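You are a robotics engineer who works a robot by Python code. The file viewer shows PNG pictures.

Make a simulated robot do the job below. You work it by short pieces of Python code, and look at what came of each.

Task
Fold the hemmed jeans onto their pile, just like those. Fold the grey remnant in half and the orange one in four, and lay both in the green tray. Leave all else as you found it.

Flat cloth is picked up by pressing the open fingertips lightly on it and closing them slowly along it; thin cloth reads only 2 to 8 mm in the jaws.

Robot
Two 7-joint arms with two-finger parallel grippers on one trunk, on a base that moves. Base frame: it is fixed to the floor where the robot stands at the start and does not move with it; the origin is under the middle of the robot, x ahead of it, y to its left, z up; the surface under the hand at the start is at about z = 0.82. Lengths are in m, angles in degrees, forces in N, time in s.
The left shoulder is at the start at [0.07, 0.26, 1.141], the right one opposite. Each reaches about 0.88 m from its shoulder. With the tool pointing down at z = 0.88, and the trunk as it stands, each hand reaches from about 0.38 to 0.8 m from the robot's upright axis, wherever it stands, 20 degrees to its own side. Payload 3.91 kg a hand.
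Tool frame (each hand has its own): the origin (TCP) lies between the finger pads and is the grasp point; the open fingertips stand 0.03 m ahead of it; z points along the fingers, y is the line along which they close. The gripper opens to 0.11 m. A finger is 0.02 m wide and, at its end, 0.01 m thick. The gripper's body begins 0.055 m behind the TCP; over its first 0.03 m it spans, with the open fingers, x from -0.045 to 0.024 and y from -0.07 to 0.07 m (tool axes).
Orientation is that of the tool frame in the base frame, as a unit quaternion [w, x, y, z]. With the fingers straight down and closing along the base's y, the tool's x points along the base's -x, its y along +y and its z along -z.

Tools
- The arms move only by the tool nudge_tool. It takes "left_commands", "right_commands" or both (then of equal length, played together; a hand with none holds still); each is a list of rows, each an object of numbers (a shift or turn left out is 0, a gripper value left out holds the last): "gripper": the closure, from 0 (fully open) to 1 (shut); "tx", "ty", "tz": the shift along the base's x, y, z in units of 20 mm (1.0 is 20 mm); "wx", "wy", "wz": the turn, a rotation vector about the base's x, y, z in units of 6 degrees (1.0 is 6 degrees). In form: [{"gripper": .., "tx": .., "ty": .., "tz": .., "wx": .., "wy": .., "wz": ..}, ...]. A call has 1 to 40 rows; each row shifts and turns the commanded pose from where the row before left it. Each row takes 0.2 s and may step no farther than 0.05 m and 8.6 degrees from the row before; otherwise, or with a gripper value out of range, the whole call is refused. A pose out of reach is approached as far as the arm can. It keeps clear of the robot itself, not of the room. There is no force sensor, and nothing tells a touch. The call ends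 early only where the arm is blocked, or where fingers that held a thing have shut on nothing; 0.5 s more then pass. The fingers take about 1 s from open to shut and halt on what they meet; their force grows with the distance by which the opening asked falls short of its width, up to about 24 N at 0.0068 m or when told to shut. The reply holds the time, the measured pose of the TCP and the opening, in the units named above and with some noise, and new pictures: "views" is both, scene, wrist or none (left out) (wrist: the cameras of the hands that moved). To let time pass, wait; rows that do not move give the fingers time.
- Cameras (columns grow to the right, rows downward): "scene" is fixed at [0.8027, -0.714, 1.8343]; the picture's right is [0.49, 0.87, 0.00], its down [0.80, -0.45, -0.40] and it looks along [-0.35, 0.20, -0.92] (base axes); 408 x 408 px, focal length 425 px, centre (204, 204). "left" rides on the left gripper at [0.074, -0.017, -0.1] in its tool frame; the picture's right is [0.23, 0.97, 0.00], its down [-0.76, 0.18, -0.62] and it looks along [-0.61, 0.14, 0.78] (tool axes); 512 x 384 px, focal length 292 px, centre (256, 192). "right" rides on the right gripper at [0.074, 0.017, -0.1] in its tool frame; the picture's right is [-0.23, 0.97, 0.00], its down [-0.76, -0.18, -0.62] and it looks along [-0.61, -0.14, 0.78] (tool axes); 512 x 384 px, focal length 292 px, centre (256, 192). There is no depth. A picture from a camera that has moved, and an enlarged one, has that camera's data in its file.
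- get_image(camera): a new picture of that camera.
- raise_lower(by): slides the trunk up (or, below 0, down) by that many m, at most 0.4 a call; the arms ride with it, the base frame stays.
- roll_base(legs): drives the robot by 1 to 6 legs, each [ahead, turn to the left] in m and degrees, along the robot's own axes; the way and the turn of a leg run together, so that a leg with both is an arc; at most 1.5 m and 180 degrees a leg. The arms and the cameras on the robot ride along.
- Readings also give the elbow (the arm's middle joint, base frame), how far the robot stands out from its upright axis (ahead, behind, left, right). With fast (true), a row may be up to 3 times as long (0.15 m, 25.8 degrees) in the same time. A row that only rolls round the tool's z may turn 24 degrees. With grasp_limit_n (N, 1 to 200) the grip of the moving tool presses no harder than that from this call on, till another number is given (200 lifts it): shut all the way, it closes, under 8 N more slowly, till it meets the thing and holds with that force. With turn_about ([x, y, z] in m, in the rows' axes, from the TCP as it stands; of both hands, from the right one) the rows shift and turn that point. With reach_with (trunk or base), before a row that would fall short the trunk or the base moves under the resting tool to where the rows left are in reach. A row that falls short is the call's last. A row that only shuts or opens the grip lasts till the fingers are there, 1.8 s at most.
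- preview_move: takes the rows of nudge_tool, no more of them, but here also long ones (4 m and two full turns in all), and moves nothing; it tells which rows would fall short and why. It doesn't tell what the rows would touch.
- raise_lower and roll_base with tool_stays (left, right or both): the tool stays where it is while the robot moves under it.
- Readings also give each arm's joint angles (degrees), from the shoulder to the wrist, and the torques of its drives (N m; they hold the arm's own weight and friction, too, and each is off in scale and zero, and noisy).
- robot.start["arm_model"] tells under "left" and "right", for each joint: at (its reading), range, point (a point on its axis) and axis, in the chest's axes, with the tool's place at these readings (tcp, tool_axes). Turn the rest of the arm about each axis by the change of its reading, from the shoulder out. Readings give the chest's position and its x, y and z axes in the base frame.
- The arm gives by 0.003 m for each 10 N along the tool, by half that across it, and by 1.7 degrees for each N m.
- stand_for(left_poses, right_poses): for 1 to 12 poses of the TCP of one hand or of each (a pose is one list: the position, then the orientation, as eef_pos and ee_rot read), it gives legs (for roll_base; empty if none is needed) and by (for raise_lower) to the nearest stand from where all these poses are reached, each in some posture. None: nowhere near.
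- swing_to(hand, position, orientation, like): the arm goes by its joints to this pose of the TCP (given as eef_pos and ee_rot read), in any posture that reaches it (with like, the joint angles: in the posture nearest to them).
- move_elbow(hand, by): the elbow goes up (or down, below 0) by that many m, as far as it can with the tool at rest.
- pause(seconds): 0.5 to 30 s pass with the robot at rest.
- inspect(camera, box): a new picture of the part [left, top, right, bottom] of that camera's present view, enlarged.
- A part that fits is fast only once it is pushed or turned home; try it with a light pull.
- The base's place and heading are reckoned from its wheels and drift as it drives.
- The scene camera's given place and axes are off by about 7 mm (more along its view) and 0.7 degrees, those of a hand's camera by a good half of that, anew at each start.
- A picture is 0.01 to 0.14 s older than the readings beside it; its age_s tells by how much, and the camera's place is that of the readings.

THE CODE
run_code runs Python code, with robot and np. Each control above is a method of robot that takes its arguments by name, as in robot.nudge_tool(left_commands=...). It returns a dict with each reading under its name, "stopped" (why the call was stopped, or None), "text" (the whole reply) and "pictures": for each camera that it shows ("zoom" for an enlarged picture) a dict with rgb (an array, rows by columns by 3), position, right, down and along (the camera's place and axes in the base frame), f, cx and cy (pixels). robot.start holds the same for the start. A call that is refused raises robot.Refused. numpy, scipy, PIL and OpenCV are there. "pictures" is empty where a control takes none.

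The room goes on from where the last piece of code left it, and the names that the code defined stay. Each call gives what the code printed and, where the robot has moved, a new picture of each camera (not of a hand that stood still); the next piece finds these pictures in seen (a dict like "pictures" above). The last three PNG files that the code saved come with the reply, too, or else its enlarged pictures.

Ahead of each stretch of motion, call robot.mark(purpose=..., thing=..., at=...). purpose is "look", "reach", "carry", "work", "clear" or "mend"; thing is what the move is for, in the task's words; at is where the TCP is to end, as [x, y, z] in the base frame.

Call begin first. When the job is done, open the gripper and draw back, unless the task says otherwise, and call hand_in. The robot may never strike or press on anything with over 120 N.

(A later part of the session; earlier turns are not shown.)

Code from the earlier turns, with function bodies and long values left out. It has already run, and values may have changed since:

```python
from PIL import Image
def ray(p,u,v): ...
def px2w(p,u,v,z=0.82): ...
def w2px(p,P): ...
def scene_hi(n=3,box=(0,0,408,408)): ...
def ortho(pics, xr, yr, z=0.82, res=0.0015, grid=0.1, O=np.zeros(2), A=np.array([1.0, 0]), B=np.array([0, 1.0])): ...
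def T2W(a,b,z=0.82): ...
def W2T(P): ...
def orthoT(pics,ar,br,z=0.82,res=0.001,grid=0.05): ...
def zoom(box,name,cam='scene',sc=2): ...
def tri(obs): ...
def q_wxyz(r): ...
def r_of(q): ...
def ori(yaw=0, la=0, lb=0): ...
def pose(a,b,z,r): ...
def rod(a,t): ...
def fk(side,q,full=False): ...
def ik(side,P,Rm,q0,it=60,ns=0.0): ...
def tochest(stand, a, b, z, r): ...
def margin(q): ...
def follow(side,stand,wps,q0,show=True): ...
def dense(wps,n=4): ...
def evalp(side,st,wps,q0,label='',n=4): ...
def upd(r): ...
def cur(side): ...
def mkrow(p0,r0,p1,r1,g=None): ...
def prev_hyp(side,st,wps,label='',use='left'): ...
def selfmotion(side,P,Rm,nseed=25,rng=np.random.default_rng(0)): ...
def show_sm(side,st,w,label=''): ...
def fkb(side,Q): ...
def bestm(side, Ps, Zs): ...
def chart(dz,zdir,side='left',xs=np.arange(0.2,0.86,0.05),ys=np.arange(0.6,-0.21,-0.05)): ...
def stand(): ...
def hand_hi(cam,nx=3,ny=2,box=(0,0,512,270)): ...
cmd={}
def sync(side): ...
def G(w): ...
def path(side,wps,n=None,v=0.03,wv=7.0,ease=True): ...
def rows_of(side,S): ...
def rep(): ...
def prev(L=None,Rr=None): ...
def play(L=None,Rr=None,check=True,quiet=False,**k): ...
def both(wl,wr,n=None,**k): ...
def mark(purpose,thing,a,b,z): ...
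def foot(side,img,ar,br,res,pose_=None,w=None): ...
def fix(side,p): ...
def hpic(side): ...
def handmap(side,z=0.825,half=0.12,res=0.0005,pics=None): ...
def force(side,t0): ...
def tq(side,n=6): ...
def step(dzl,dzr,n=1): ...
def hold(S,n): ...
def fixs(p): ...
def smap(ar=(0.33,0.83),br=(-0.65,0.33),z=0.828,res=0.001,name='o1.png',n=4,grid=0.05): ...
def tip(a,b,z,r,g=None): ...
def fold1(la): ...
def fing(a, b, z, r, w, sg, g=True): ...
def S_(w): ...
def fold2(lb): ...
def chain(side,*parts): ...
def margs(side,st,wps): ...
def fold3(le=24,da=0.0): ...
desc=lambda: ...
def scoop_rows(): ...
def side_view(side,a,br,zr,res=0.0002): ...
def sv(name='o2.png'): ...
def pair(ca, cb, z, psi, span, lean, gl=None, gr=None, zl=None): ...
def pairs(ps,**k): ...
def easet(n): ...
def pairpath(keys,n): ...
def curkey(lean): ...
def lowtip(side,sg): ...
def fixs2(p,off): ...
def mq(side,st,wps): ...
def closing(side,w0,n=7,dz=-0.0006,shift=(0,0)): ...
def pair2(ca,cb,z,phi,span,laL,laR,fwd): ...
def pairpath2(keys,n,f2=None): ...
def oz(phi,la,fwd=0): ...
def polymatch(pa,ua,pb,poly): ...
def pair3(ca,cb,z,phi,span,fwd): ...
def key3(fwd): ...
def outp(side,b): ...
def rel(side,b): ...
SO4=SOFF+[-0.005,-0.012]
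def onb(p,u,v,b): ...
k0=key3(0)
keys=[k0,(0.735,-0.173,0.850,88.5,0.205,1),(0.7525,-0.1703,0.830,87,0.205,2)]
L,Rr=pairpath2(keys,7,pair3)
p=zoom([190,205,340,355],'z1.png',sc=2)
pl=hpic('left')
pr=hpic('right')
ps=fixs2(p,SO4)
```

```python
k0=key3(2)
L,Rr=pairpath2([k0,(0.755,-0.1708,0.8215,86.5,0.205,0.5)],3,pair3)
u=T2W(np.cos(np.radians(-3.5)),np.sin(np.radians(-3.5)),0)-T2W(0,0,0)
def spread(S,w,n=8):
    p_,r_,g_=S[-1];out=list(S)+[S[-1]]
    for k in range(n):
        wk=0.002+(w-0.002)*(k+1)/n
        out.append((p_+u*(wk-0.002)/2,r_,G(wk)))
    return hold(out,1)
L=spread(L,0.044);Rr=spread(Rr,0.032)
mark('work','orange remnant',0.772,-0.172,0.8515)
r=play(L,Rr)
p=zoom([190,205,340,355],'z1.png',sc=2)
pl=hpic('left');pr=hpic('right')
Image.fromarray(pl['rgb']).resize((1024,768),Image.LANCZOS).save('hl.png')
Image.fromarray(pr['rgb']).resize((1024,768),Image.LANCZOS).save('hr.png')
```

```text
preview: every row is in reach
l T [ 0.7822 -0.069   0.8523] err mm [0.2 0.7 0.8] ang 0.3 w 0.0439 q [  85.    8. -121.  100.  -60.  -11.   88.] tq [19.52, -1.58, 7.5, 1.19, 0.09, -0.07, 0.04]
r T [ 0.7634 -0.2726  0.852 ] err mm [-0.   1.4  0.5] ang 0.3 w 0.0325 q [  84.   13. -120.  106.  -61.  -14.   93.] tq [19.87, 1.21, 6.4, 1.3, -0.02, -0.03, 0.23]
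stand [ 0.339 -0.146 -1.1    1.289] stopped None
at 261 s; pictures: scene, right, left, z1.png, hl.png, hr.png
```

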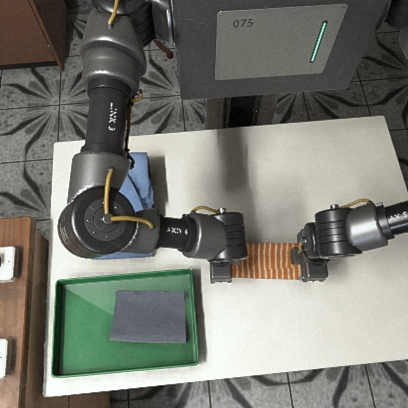

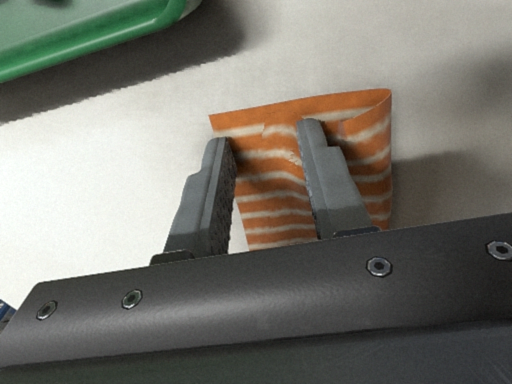

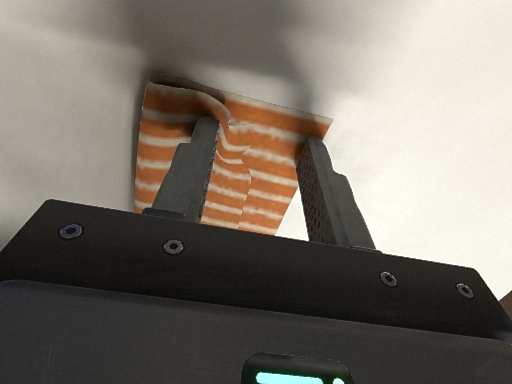

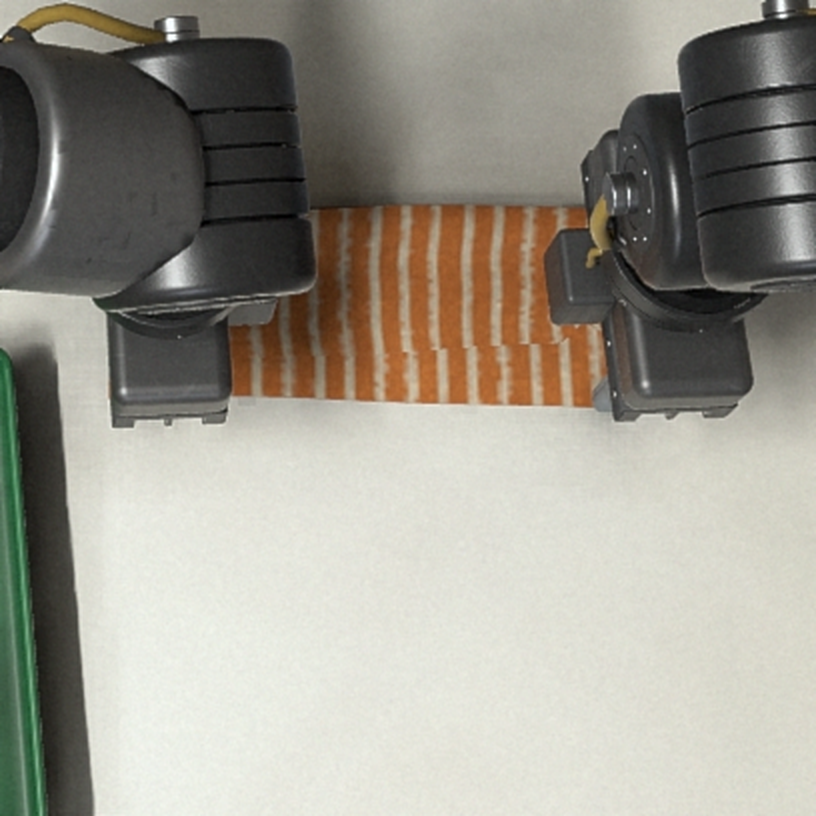

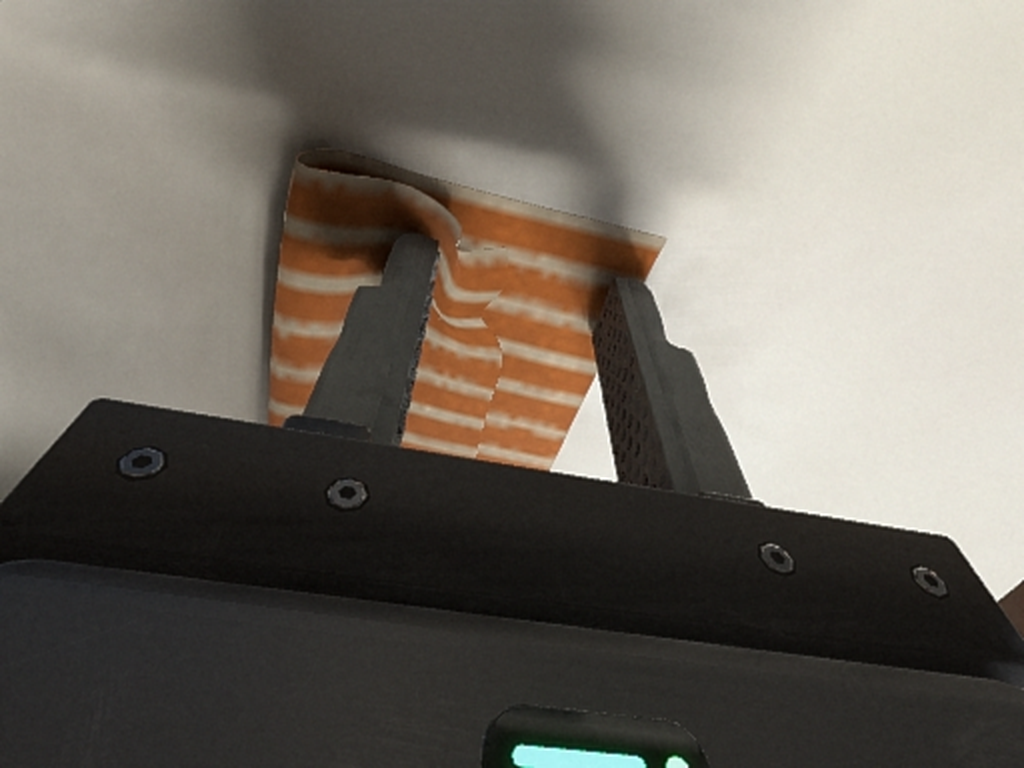

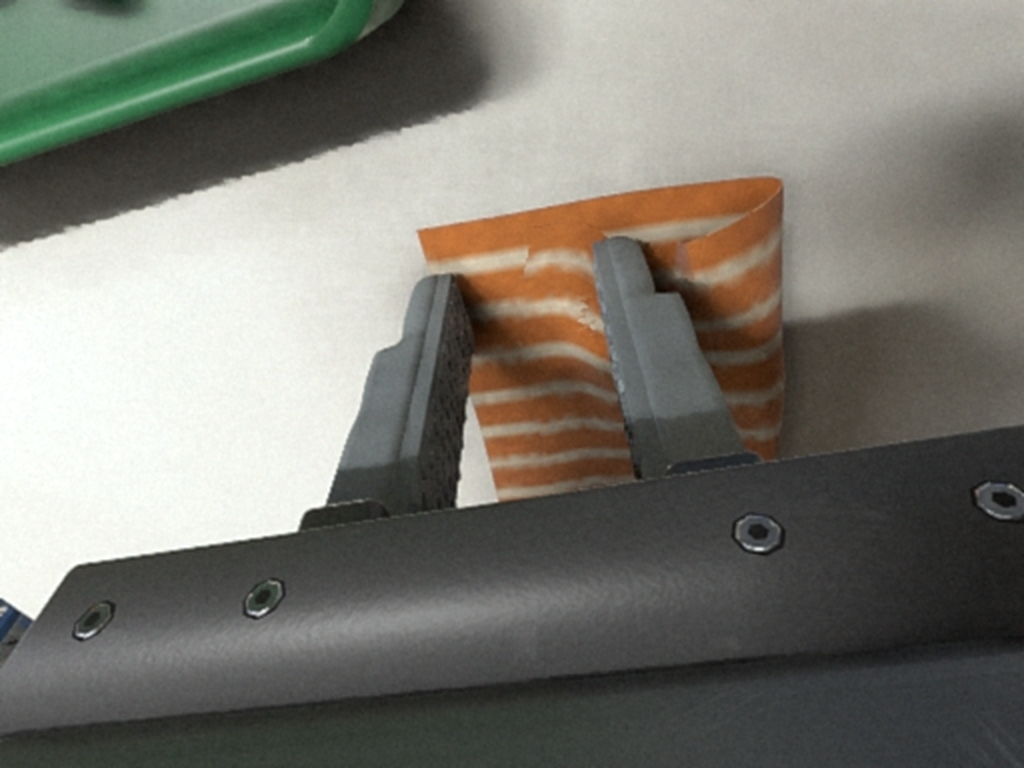

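```python
zl=fix('left',zoom([120,60,300,240],'z1.png',cam='left',sc=2))
zr=fix('right',zoom([220,70,400,250],'z2.png',cam='right',sc=2))
zs=fixs2(zoom([228,230,306,290],'z3.png',sc=3),SO4)
print(zl['rgb'].shape,zs['rgb'].shape)
for nm,uv,z in [('corner',(665,238),0.822),('edge',(552,470),0.822),('fold',(298,158),0.826),('fold2',(268,420),0.826),('topc',(505,247),0.824),('tope',(502,350),0.824),('tope',(477,458),0.824)]:
    print('L',nm,np.round(W2T(px2w(pl,uv[0]/2,uv[1]/2,z)),4))
for nm,uv,z in [('corner',(418,230),0.822),('edge',(498,500),0.822),('fold',(782,182),0.826),('fold2',(780,455),0.826),('tope',(527,258),0.824)]:
    print('R',nm,np.round(W2T(px2w(pr,uv[0]/2,uv[1]/2,z)),4))
```

```text
(384, 512, 3) (408, 408, 3)
L corner [ 0.8137 -0.0478  0.822 ]
L edge [ 0.8039 -0.131   0.822 ]
L fold [ 0.7297 -0.0416  0.826 ]
L fold2 [ 0.7167 -0.1194  0.826 ]
L topc [ 0.7762 -0.0554  0.824 ]
L tope [ 0.7802 -0.0851  0.824 ]
L tope [ 0.7789 -0.1273  0.824 ]
R corner [ 0.7845 -0.2963  0.822 ]
R edge [ 0.7953 -0.1986  0.822 ]
R fold [ 0.7033 -0.2856  0.826 ]
R fold2 [ 0.7047 -0.1988  0.826 ]
R tope [ 0.7614 -0.283   0.824 ]
at 261 s; pictures: z1.png, z2.png, z3.png
```

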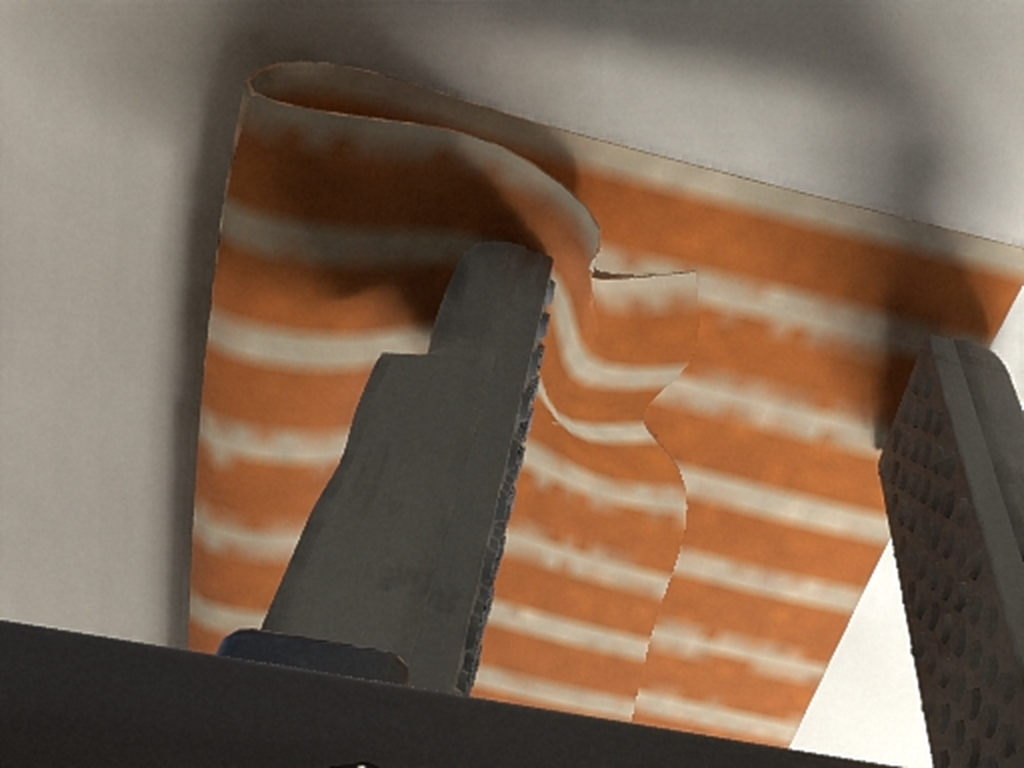

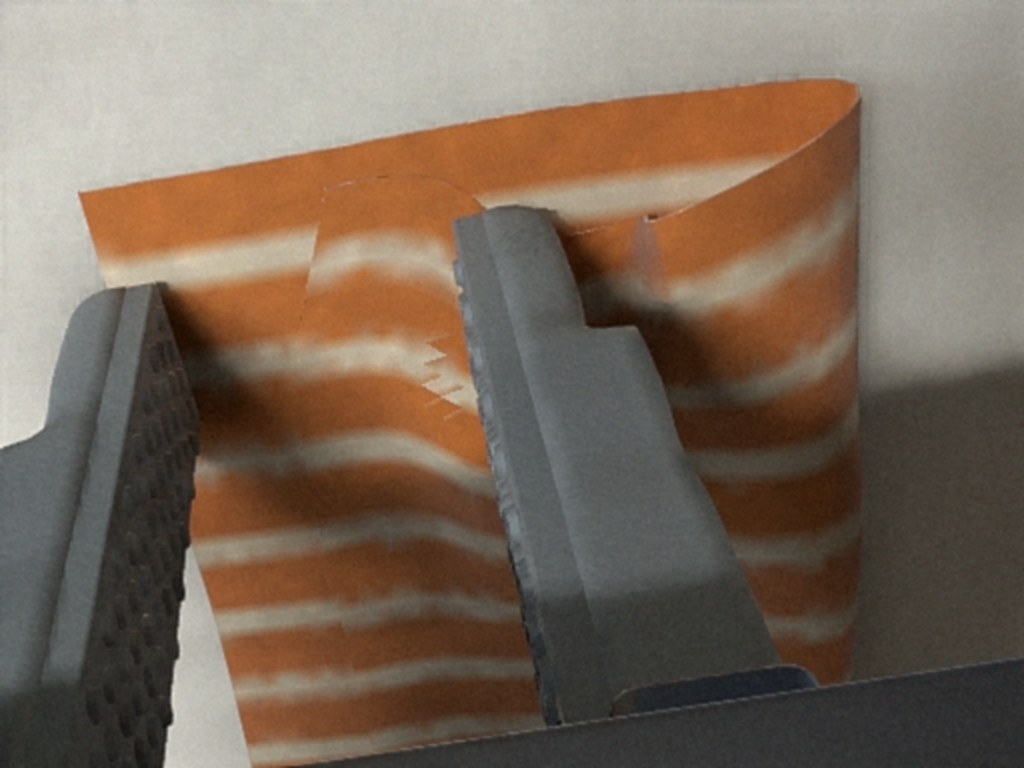

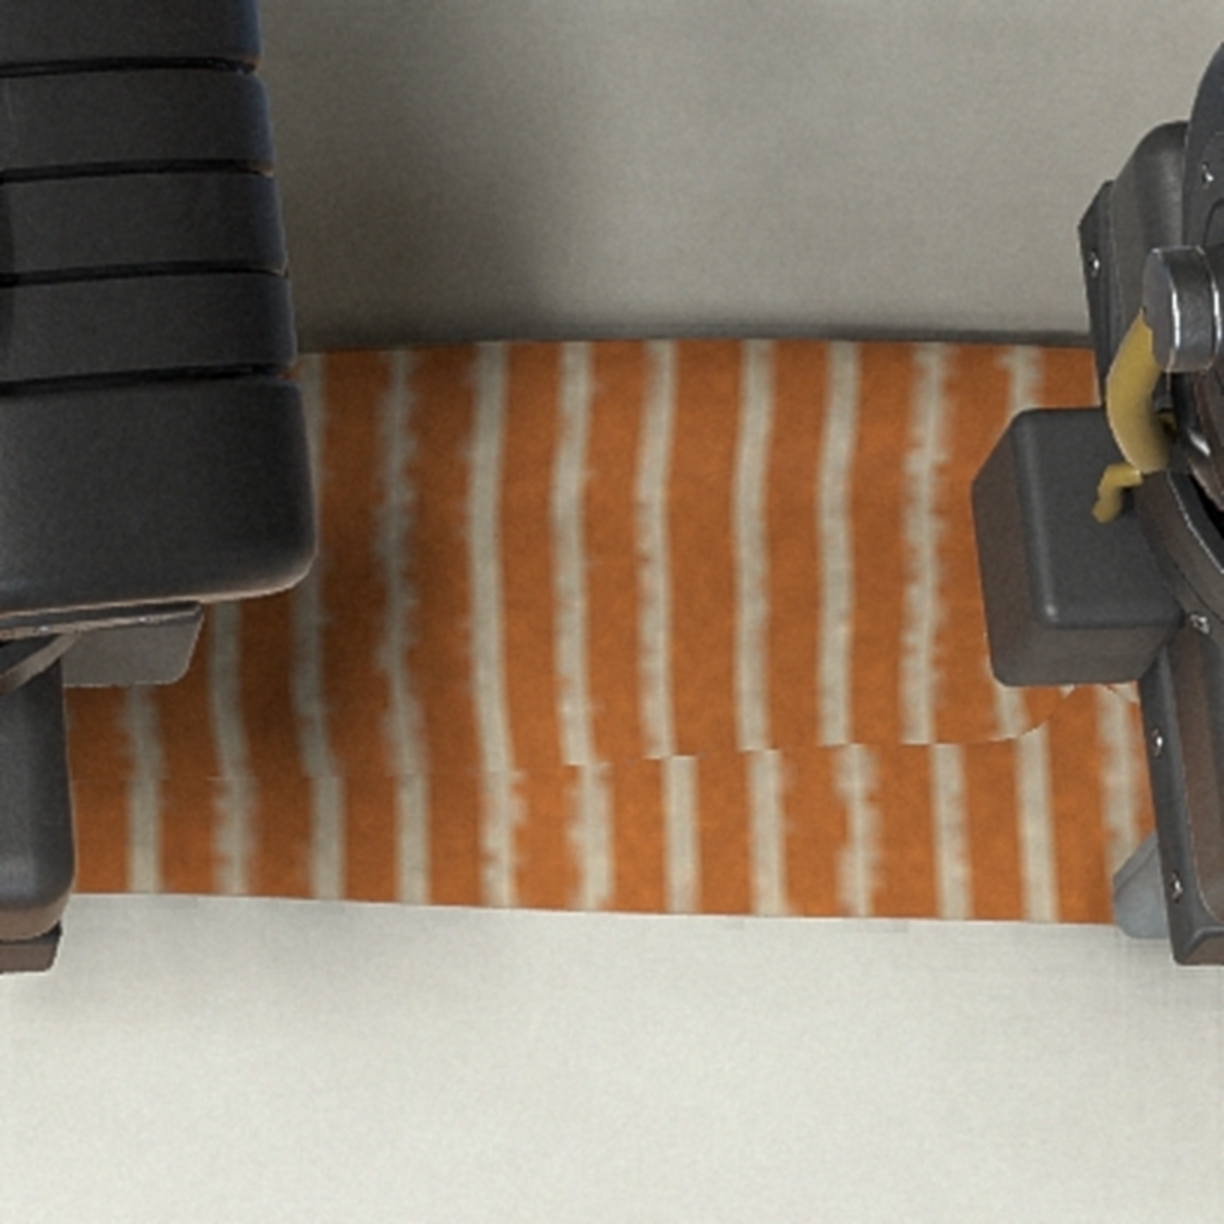

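```python
def gather(side,w,n=7):
    p_,r_,g_=cmd[side];out=[]
    for k in range(n):
        wk=w*(1-(k+1)/n)
        out.append((p_-u*(w-max(wk,0.002))/2,r_,G(wk)))
    return hold(out,2)
L=gather('left',0.044);Rr=gather('right',0.032)
mark('mend','orange remnant',0.755,-0.171,0.8515)
r=play(L,Rr)
zl=fix('left',zoom([150,60,390,240],'z1.png',cam='left',sc=2))
zr=fix('right',zoom([150,60,390,240],'z2.png',cam='right',sc=2))
zs=fixs2(zoom([205,215,320,310],'z3.png',sc=2),SO4)
```

```text
preview: every row is in reach
l T [ 0.7609 -0.0672  0.8523] err mm [-0.1  1.2  0.8] ang 0.4 w 0.0016 q [  84.    8. -120.  105.  -61.  -14.   92.] tq [19.08, -1.03, 7.57, 1.49, 0.08, 0.31, 0.0]
r T [ 0.7491 -0.2713  0.8521] err mm [0.6 1.8 0.6] ang 0.3 w 0.0018 q [  84.   13. -120.  109.  -62.  -16.   96.] tq [18.5, 0.52, 6.09, 1.11, 0.05, 0.1, 0.12]
stand [ 0.339 -0.146 -1.1    1.289] stopped None
at 262 s; pictures: scene, right, left, z1.png, z2.png, z3.png
```

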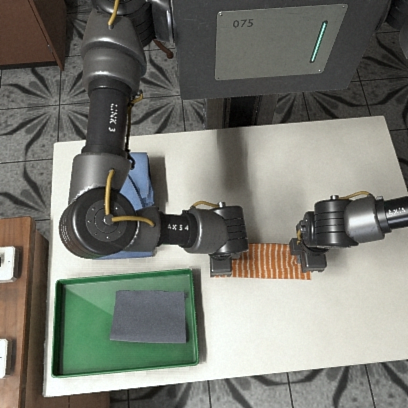

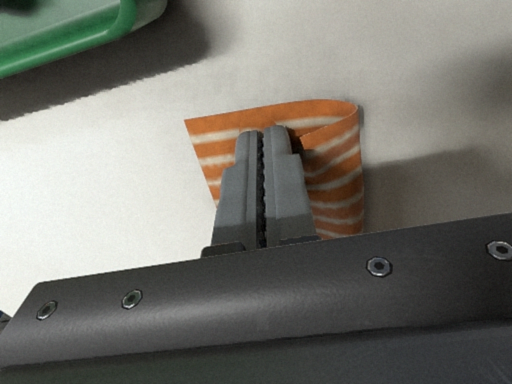

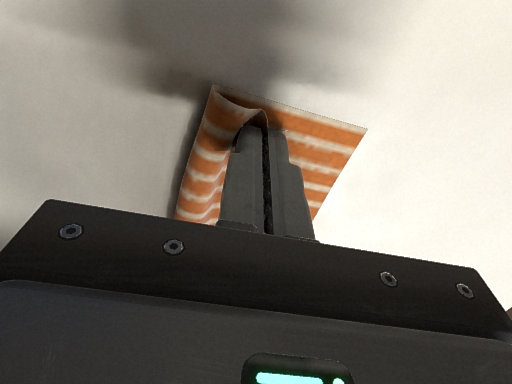

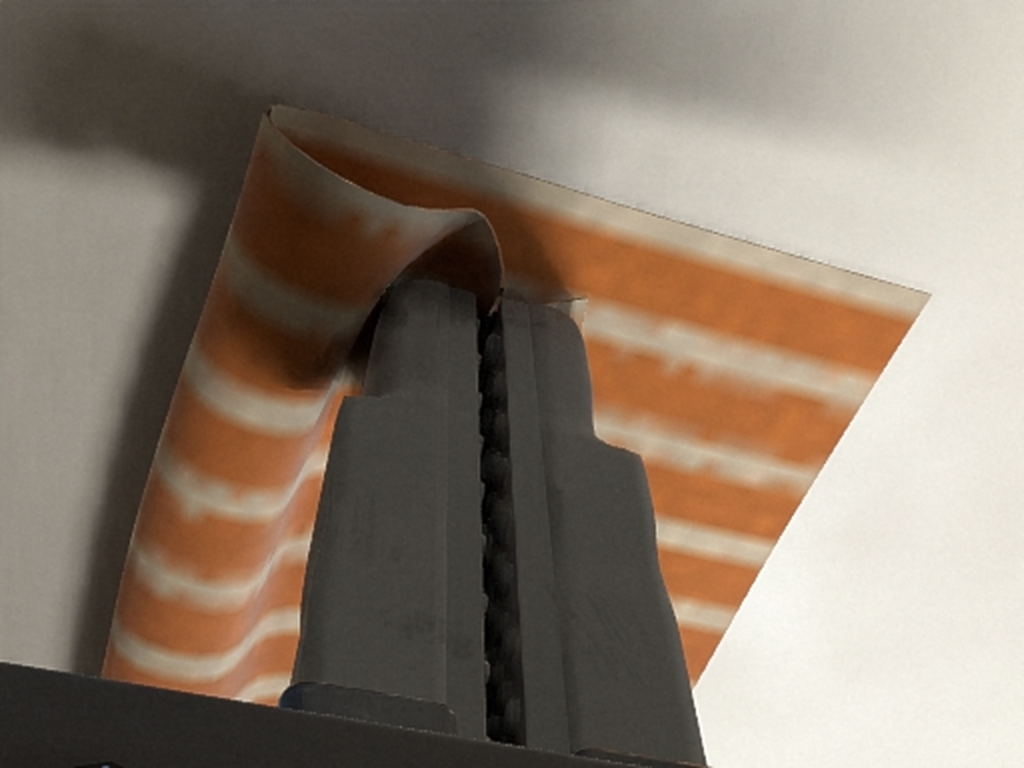

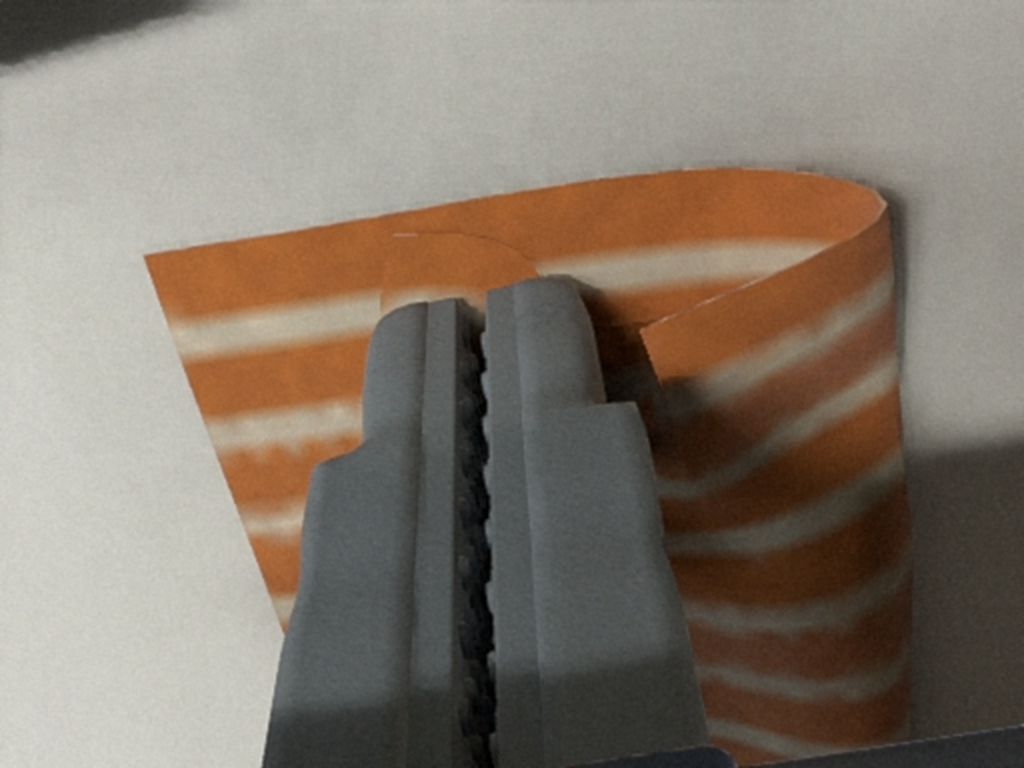

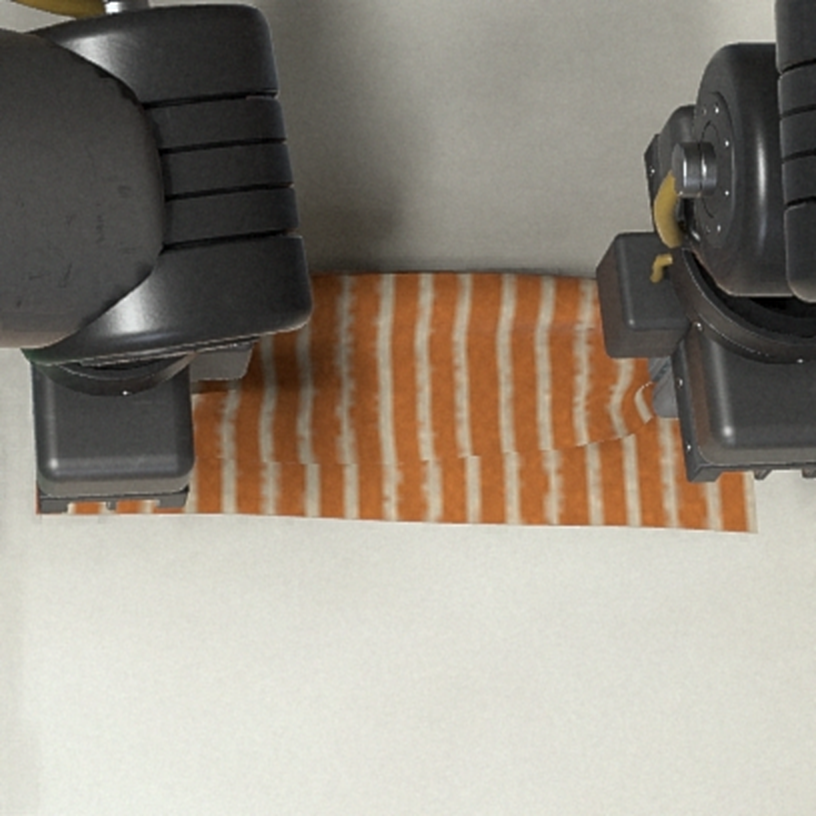

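```python
k0=key3(0.5);print(np.round(k0,4))
keys=[k0,(k0[0]+0.005,k0[1],0.838,86.5,0.206,0.5),(k0[0]+0.016,k0[1],0.844,86.2,0.207,0.5),(k0[0]+0.024,k0[1],0.838,86,0.208,0.5)]
L,Rr=pairpath2(keys,7,pair3)
mark('mend','orange remnant',0.779,-0.171,0.868)
r=play(L,Rr)
zl=fix('left',zoom([150,60,390,240],'z1.png',cam='left',sc=2))
zr=fix('right',zoom([150,60,390,240],'z2.png',cam='right',sc=2))
zs=fixs2(zoom([205,215,320,310],'z3.png',sc=2),SO4)
```

```text
[ 0.755  -0.1708  0.8215 86.5     0.205   0.5   ]
preview: every row is in reach
l T [ 0.786  -0.0657  0.8683] err mm [-0.   1.4  0.3] ang 0.2 w 0.0016 q [  86.    9. -119.  102.  -62.  -10.   89.] tq [20.04, -0.74, 7.49, 1.88, 0.07, 0.08, 0.06]
r T [ 0.7719 -0.2724  0.8681] err mm [0.4 2.1 0.1] ang 0.2 w 0.0018 q [  86.   14. -119.  106.  -63.  -13.   94.] tq [19.44, 0.56, 6.56, 1.22, 0.12, -0.08, 0.1]
stand [ 0.339 -0.146 -1.1    1.289] stopped None
at 264 s; pictures: scene, right, left, z1.png, z2.png, z3.png
```

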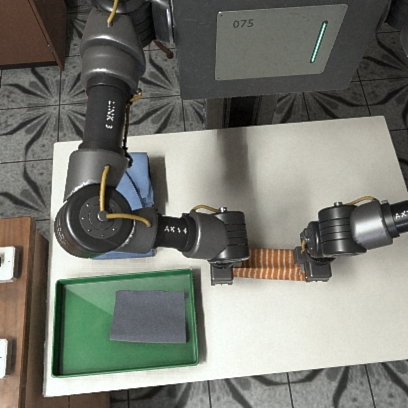

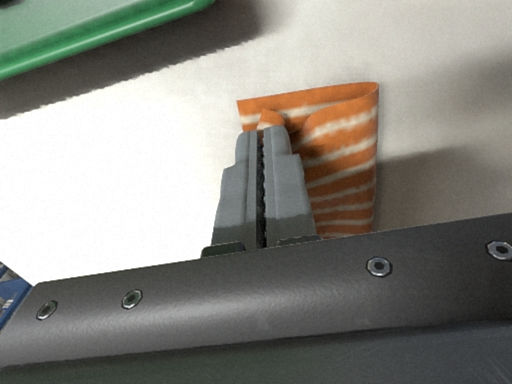

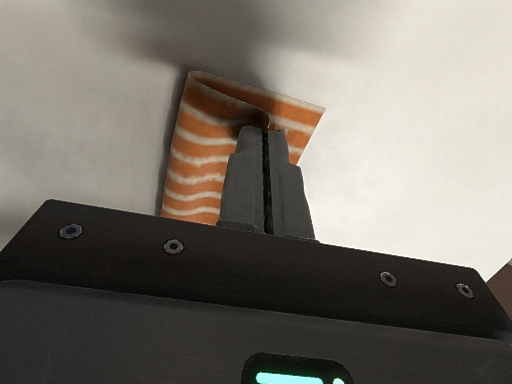

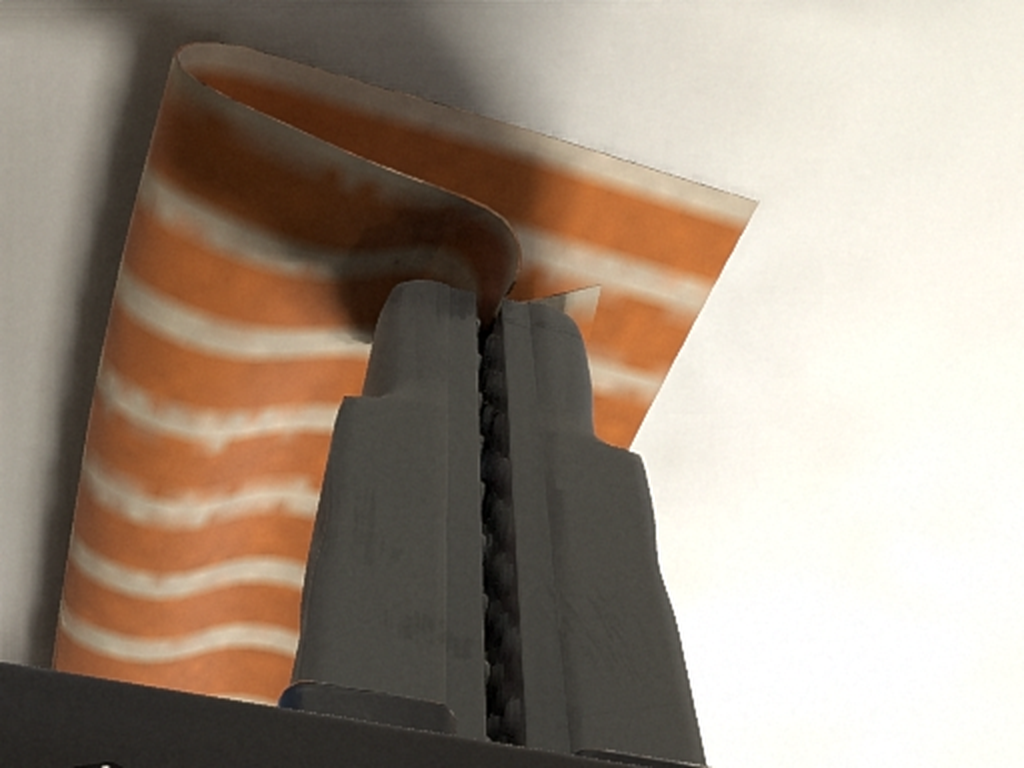

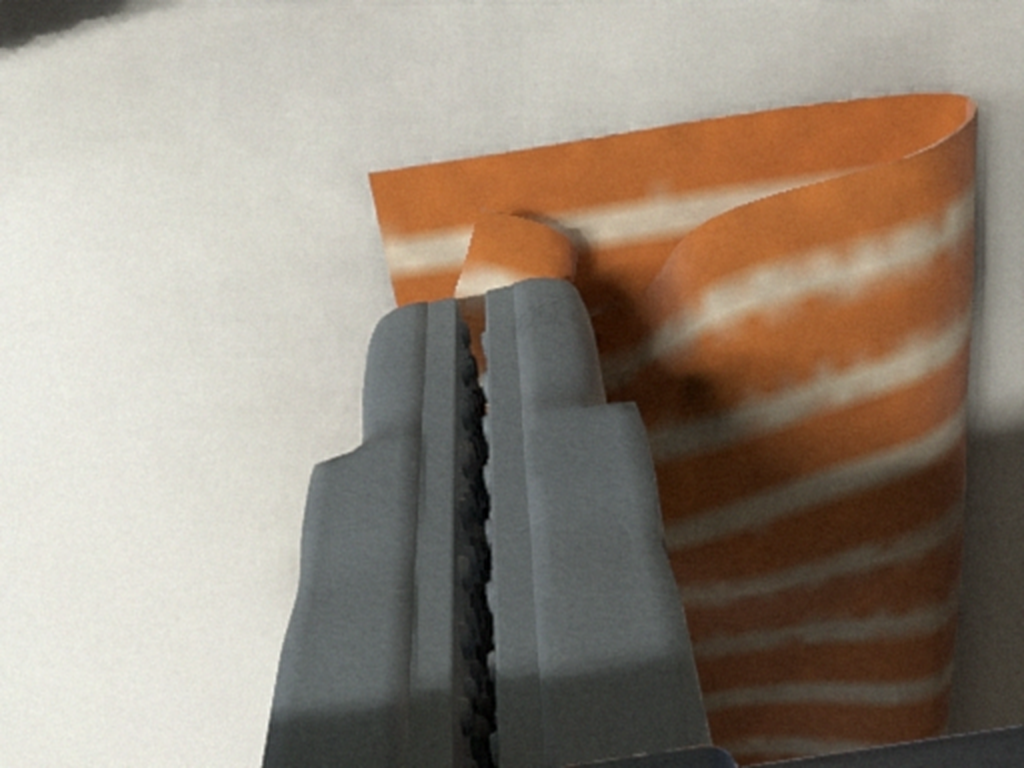

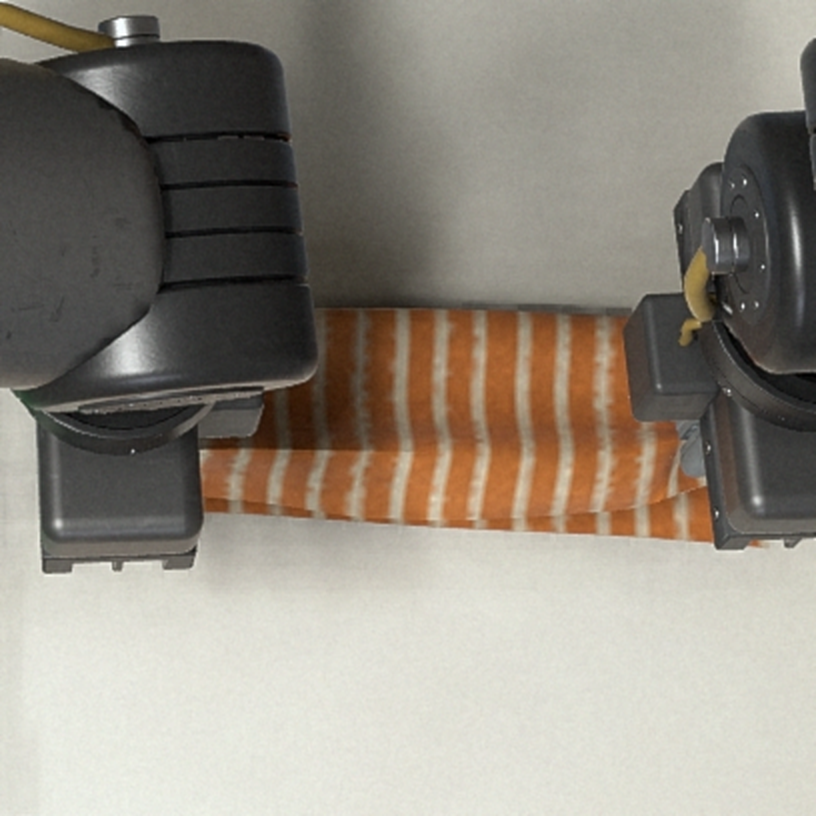

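```python
for nm,uv,z in [('corner',(759,202),0.822),('edge',(630,445),0.822),('fold',(176,55),0.827),('fold2',(53,665),0.827),('top',(350,155),0.831),('flap',(601,285),0.835)]:
    print('L',nm,np.round(W2T(px2w(zl,uv[0]/2,uv[1]/2,z)),4))
for nm,uv,z in [('corner',(369,173),0.822),('edge',(398,305),0.822),('fold',(977,108),0.827),('fold2',(948,728),0.827),('top',(800,183),0.835),('flap',(478,215),0.828)]:
    print('R',nm,np.round(W2T(px2w(zr,uv[0]/2,uv[1]/2,z)),4))
print(zs['rgb'].shape)
for uv,z in [((768,547),.822),((400,525),.822),((400,521),.826),((400,309),.828),((600,316),.828),((600,537),.822),((600,512),.828)]:
    print(uv,np.round(W2T(px2w(zs,uv[0]/2,uv[1]/2,z)),4))
```

```text
L corner [ 0.8193 -0.0452  0.822 ]
L edge [ 0.8123 -0.0821  0.822 ]
L fold [ 0.7491 -0.0372  0.827 ]
L fold2 [ 0.7323 -0.132   0.827 ]
L top [ 0.7692 -0.0438  0.831 ]
L flap [ 0.7998 -0.053   0.835 ]
R corner [ 0.7813 -0.2932  0.822 ]
R edge [ 0.7836 -0.2756  0.822 ]
R fold [ 0.7124 -0.2822  0.827 ]
R fold2 [ 0.7213 -0.1809  0.827 ]
R top [ 0.7337 -0.2828  0.835 ]
R flap [ 0.7695 -0.2867  0.828 ]
(408, 408, 3)
(768, 547) [ 0.8157 -0.0508  0.822 ]
(400, 525) [ 0.7967 -0.174   0.822 ]
(400, 521) [ 0.7963 -0.1745  0.826 ]
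(400, 309) [ 0.7225 -0.1639  0.828 ]
(600, 316) [ 0.7314 -0.0949  0.828 ]
(600, 537) [ 0.807 -0.107  0.822]
(600, 512) [ 0.7999 -0.1069  0.828 ]
at 264 s; pictures: none, as the robot has not moved
```

```python
k0=key3(0.5);print(np.round(k0,4))
L,Rr=pairpath2([k0,(k0[0]-0.0015,k0[1],0.827,85.2,0.208,0.5)],3,pair3)
def spread2(S,w,n=4):
    p_,r_,g_=S[-1];out=list(S)
    for k in range(n):
        wk=0.002+(w-0.002)*(k+1)/n
        out.append((p_+u*(wk-0.002)/2,r_,G(wk)))
    out=hold(out,1);p_,r_,g_=out[-1]
    for dz in (0.006,0.018,0.036,0.052,0.06):
        out.append((p_+[0,0,dz],r_,g_))
    return out
L=spread2(L,0.026);Rr=spread2(Rr,0.026)
mark('clear','orange remnant',0.789,-0.171,0.917)
r=play(L,Rr)
pl=hpic('left');pr=hpic('right')
zl=fix('left',zoom([130,20,370,200],'z1.png',cam='left',sc=2))
zr=fix('right',zoom([160,20,400,200],'z2.png',cam='right',sc=2))
zs=fixs2(zoom([205,215,320,310],'z3.png',sc=2),SO4)
```

```text
[ 0.779  -0.1708  0.838  86.      0.208   0.5   ]
preview: every row is in reach
l T [ 0.7979 -0.0666  0.9178] err mm [-0.   1.3  0.8] ang 0.3 w 0.026 q [  92.   10. -116.  105.  -64.   -5.   90.] tq [20.44, -0.89, 8.25, 1.02, 0.01, 0.29, 0.06]
r T [ 0.7814 -0.2737  0.9174] err mm [0.8 1.4 0.4] ang 0.2 w 0.0257 q [  92.   14. -116.  110.  -65.   -7.   98.] tq [20.61, 1.46, 7.03, 0.55, 0.02, 0.11, 0.17]
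stand [ 0.339 -0.146 -1.1    1.286] stopped None
at 267 s; pictures: scene, right, left, z1.png, z2.png, z3.png
```

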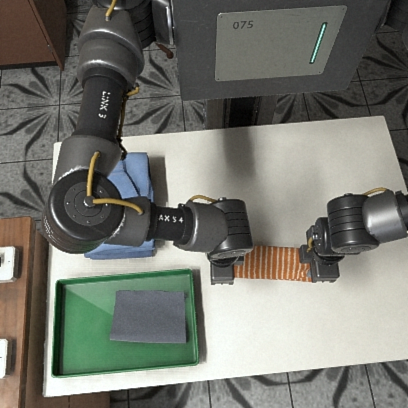

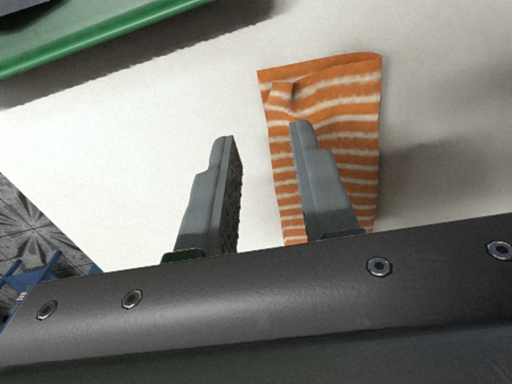

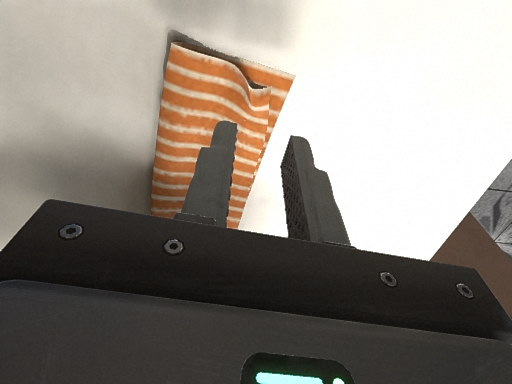

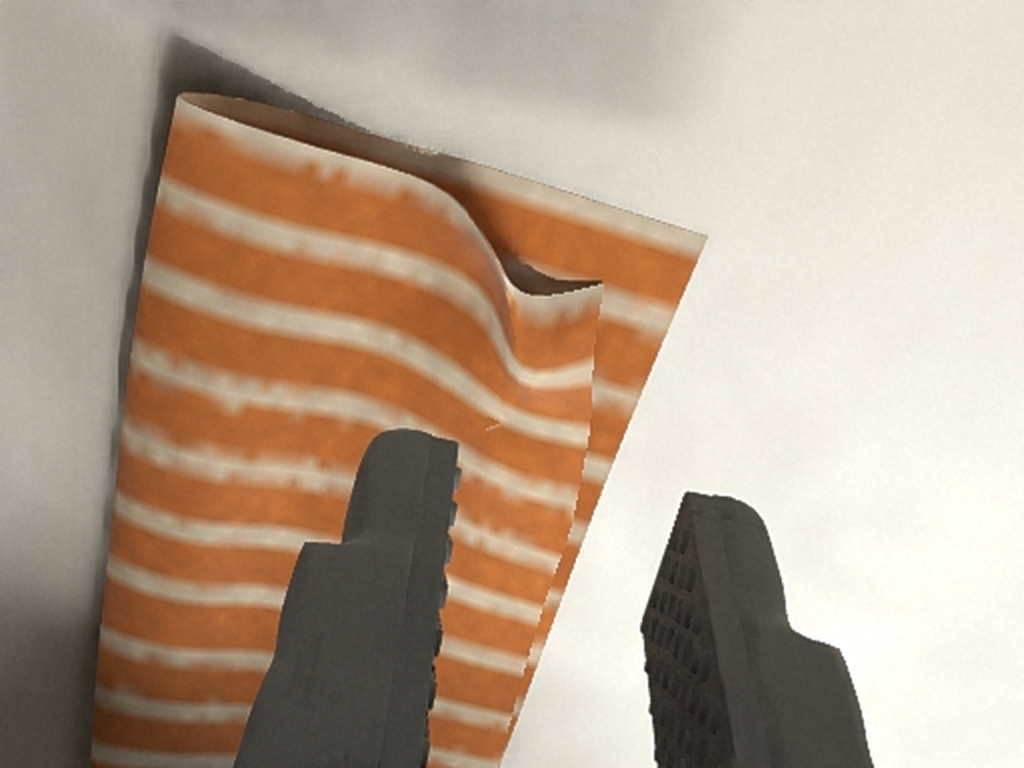

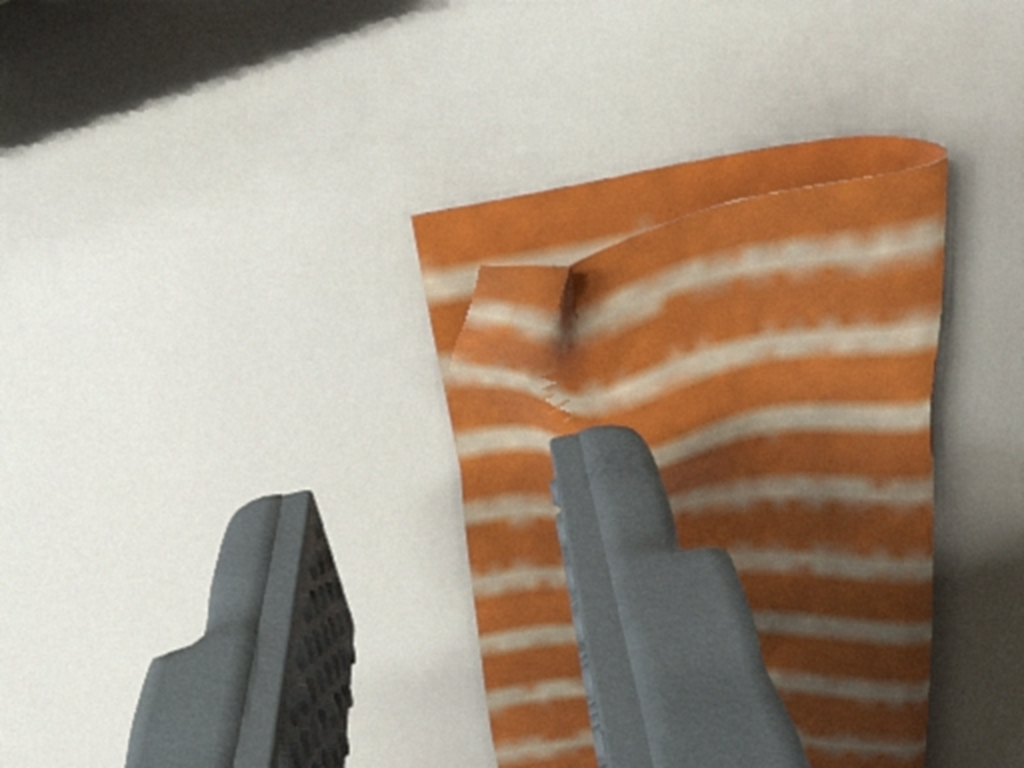

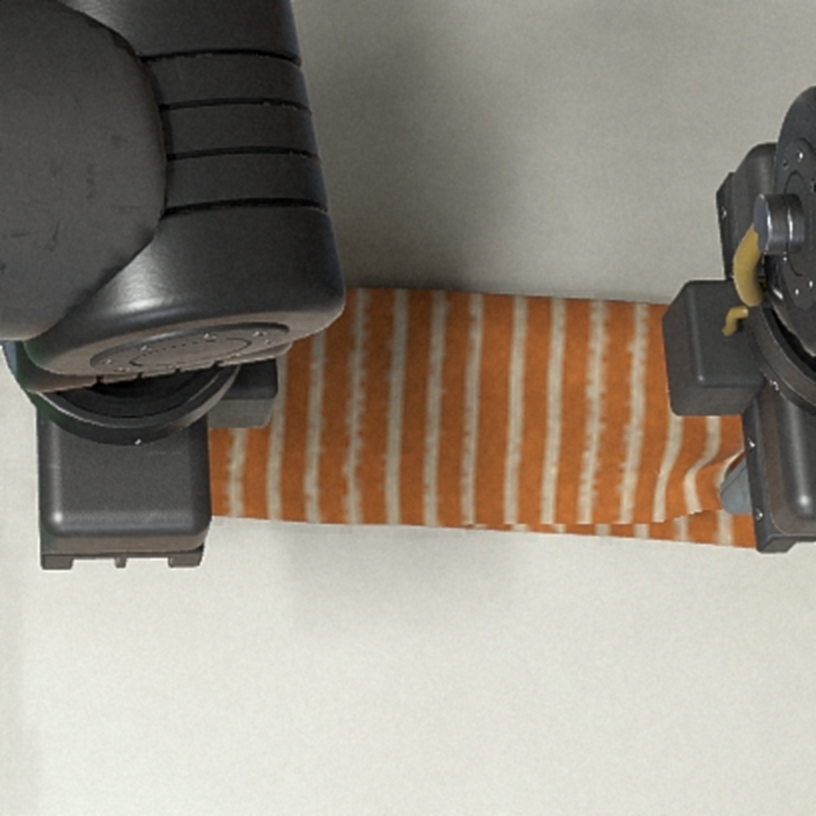

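```python
pics=[fixs2(robot.inspect(camera='scene',box=b)['pictures']['zoom'],SO4) for b in ([40,260,130,350],[40,310,130,400],[120,260,210,350],[120,310,210,400],[200,220,290,310],[260,220,350,310])]
im=orthoT(pics,(0.66,1.02),(-0.70,-0.02),z=0.826,res=0.0006,grid=0.02);Image.fromarray(im).save('o1.png')
for nm,uv,z in [('corner',(707,237),0.822),('edge',(500,765),0.822),('fold',(178,97),0.830),('fold2',(92,760),0.828),('topc',(602,283),0.825)]:
    print('L',nm,np.round(W2T(px2w(zl,uv[0]/2,uv[1]/2,z)),4))
for nm,uv,z in [('corner',(412,216),0.822),('edge',(497,765),0.822),('fold',(947,152),0.828),('fold2',(926,760),0.828),('topc',(481,265),0.826),('top',(740,202),0.828)]:
    print('R',nm,np.round(W2T(px2w(zr,uv[0]/2,uv[1]/2,z)),4))
```

```text
L corner [ 0.82   -0.0474  0.822 ]
L edge [ 0.8018 -0.1567  0.822 ]
L fold [ 0.7425 -0.0372  0.83  ]
L fold2 [ 0.7209 -0.1615  0.828 ]
L topc [ 0.805  -0.0556  0.825 ]
R corner [ 0.7807 -0.2924  0.822 ]
R edge [ 0.7974 -0.184   0.822 ]
R fold [ 0.7053 -0.2791  0.828 ]
R fold2 [ 0.7152 -0.1647  0.828 ]
R topc [ 0.7726 -0.2835  0.826 ]
R top [ 0.7341 -0.2813  0.828 ]
at 267 s; pictures: o1.png
```

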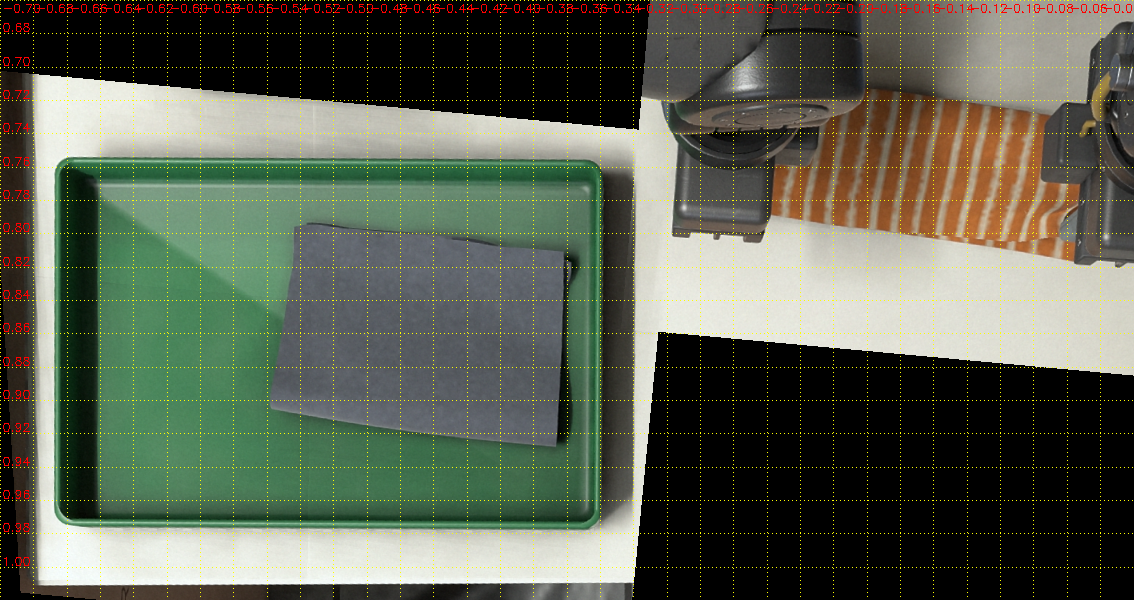

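```python
ro=ori(171)
L=path('left',[(0.76,0.03,0.96,None,G(0.06)),(0.62,0.17,1.04,ori(280),0.0)],n=12)
R1=path('right',[tip(0.745,-0.21,0.885,ori(135),G(0.024)),tip(0.7215,-0.1575,0.855,ro,G(0.024))],n=14)
L=hold(L,len(R1)-len(L))
mark('reach','orange remnant',0.7215,-0.1575,0.885)
r=play(L,R1,quiet=True)
if r and not r['stopped']:
    S=chain('right',lambda:hold(path('right',[tip(0.7215,-0.1575,0.8195,ro)],n=4),2),
        lambda:path('right',[tip(0.7215,-0.1575,0.848,ro),tip(0.735,-0.21,0.865,ro,G(0.03)),tip(0.748,-0.255,0.852,ro,G(0.032))],n=8))
    mark('work','orange remnant',0.748,-0.255,0.882)
    r=play(None,S)
pr=hpic('right');Image.fromarray(pr['rgb']).resize((1024,768),Image.LANCZOS).save('hr.png')
zs=fixs2(zoom([205,215,320,310],'z3.png',sc=2),SO4)
```

```text
preview: left hand would fall short: row 9, 10, 11, 12 (row 9: joint 3, 4 at its end (1 is at the shoulder); short by 0.017 m and 1.0 degrees; the last pose is in reach with the trunk moved by -0.25 m; with reach_with the robot looks for a place from which the rows are in reach)
NOT MOVED
at 267 s; pictures: scene, hr.png, z3.png
```

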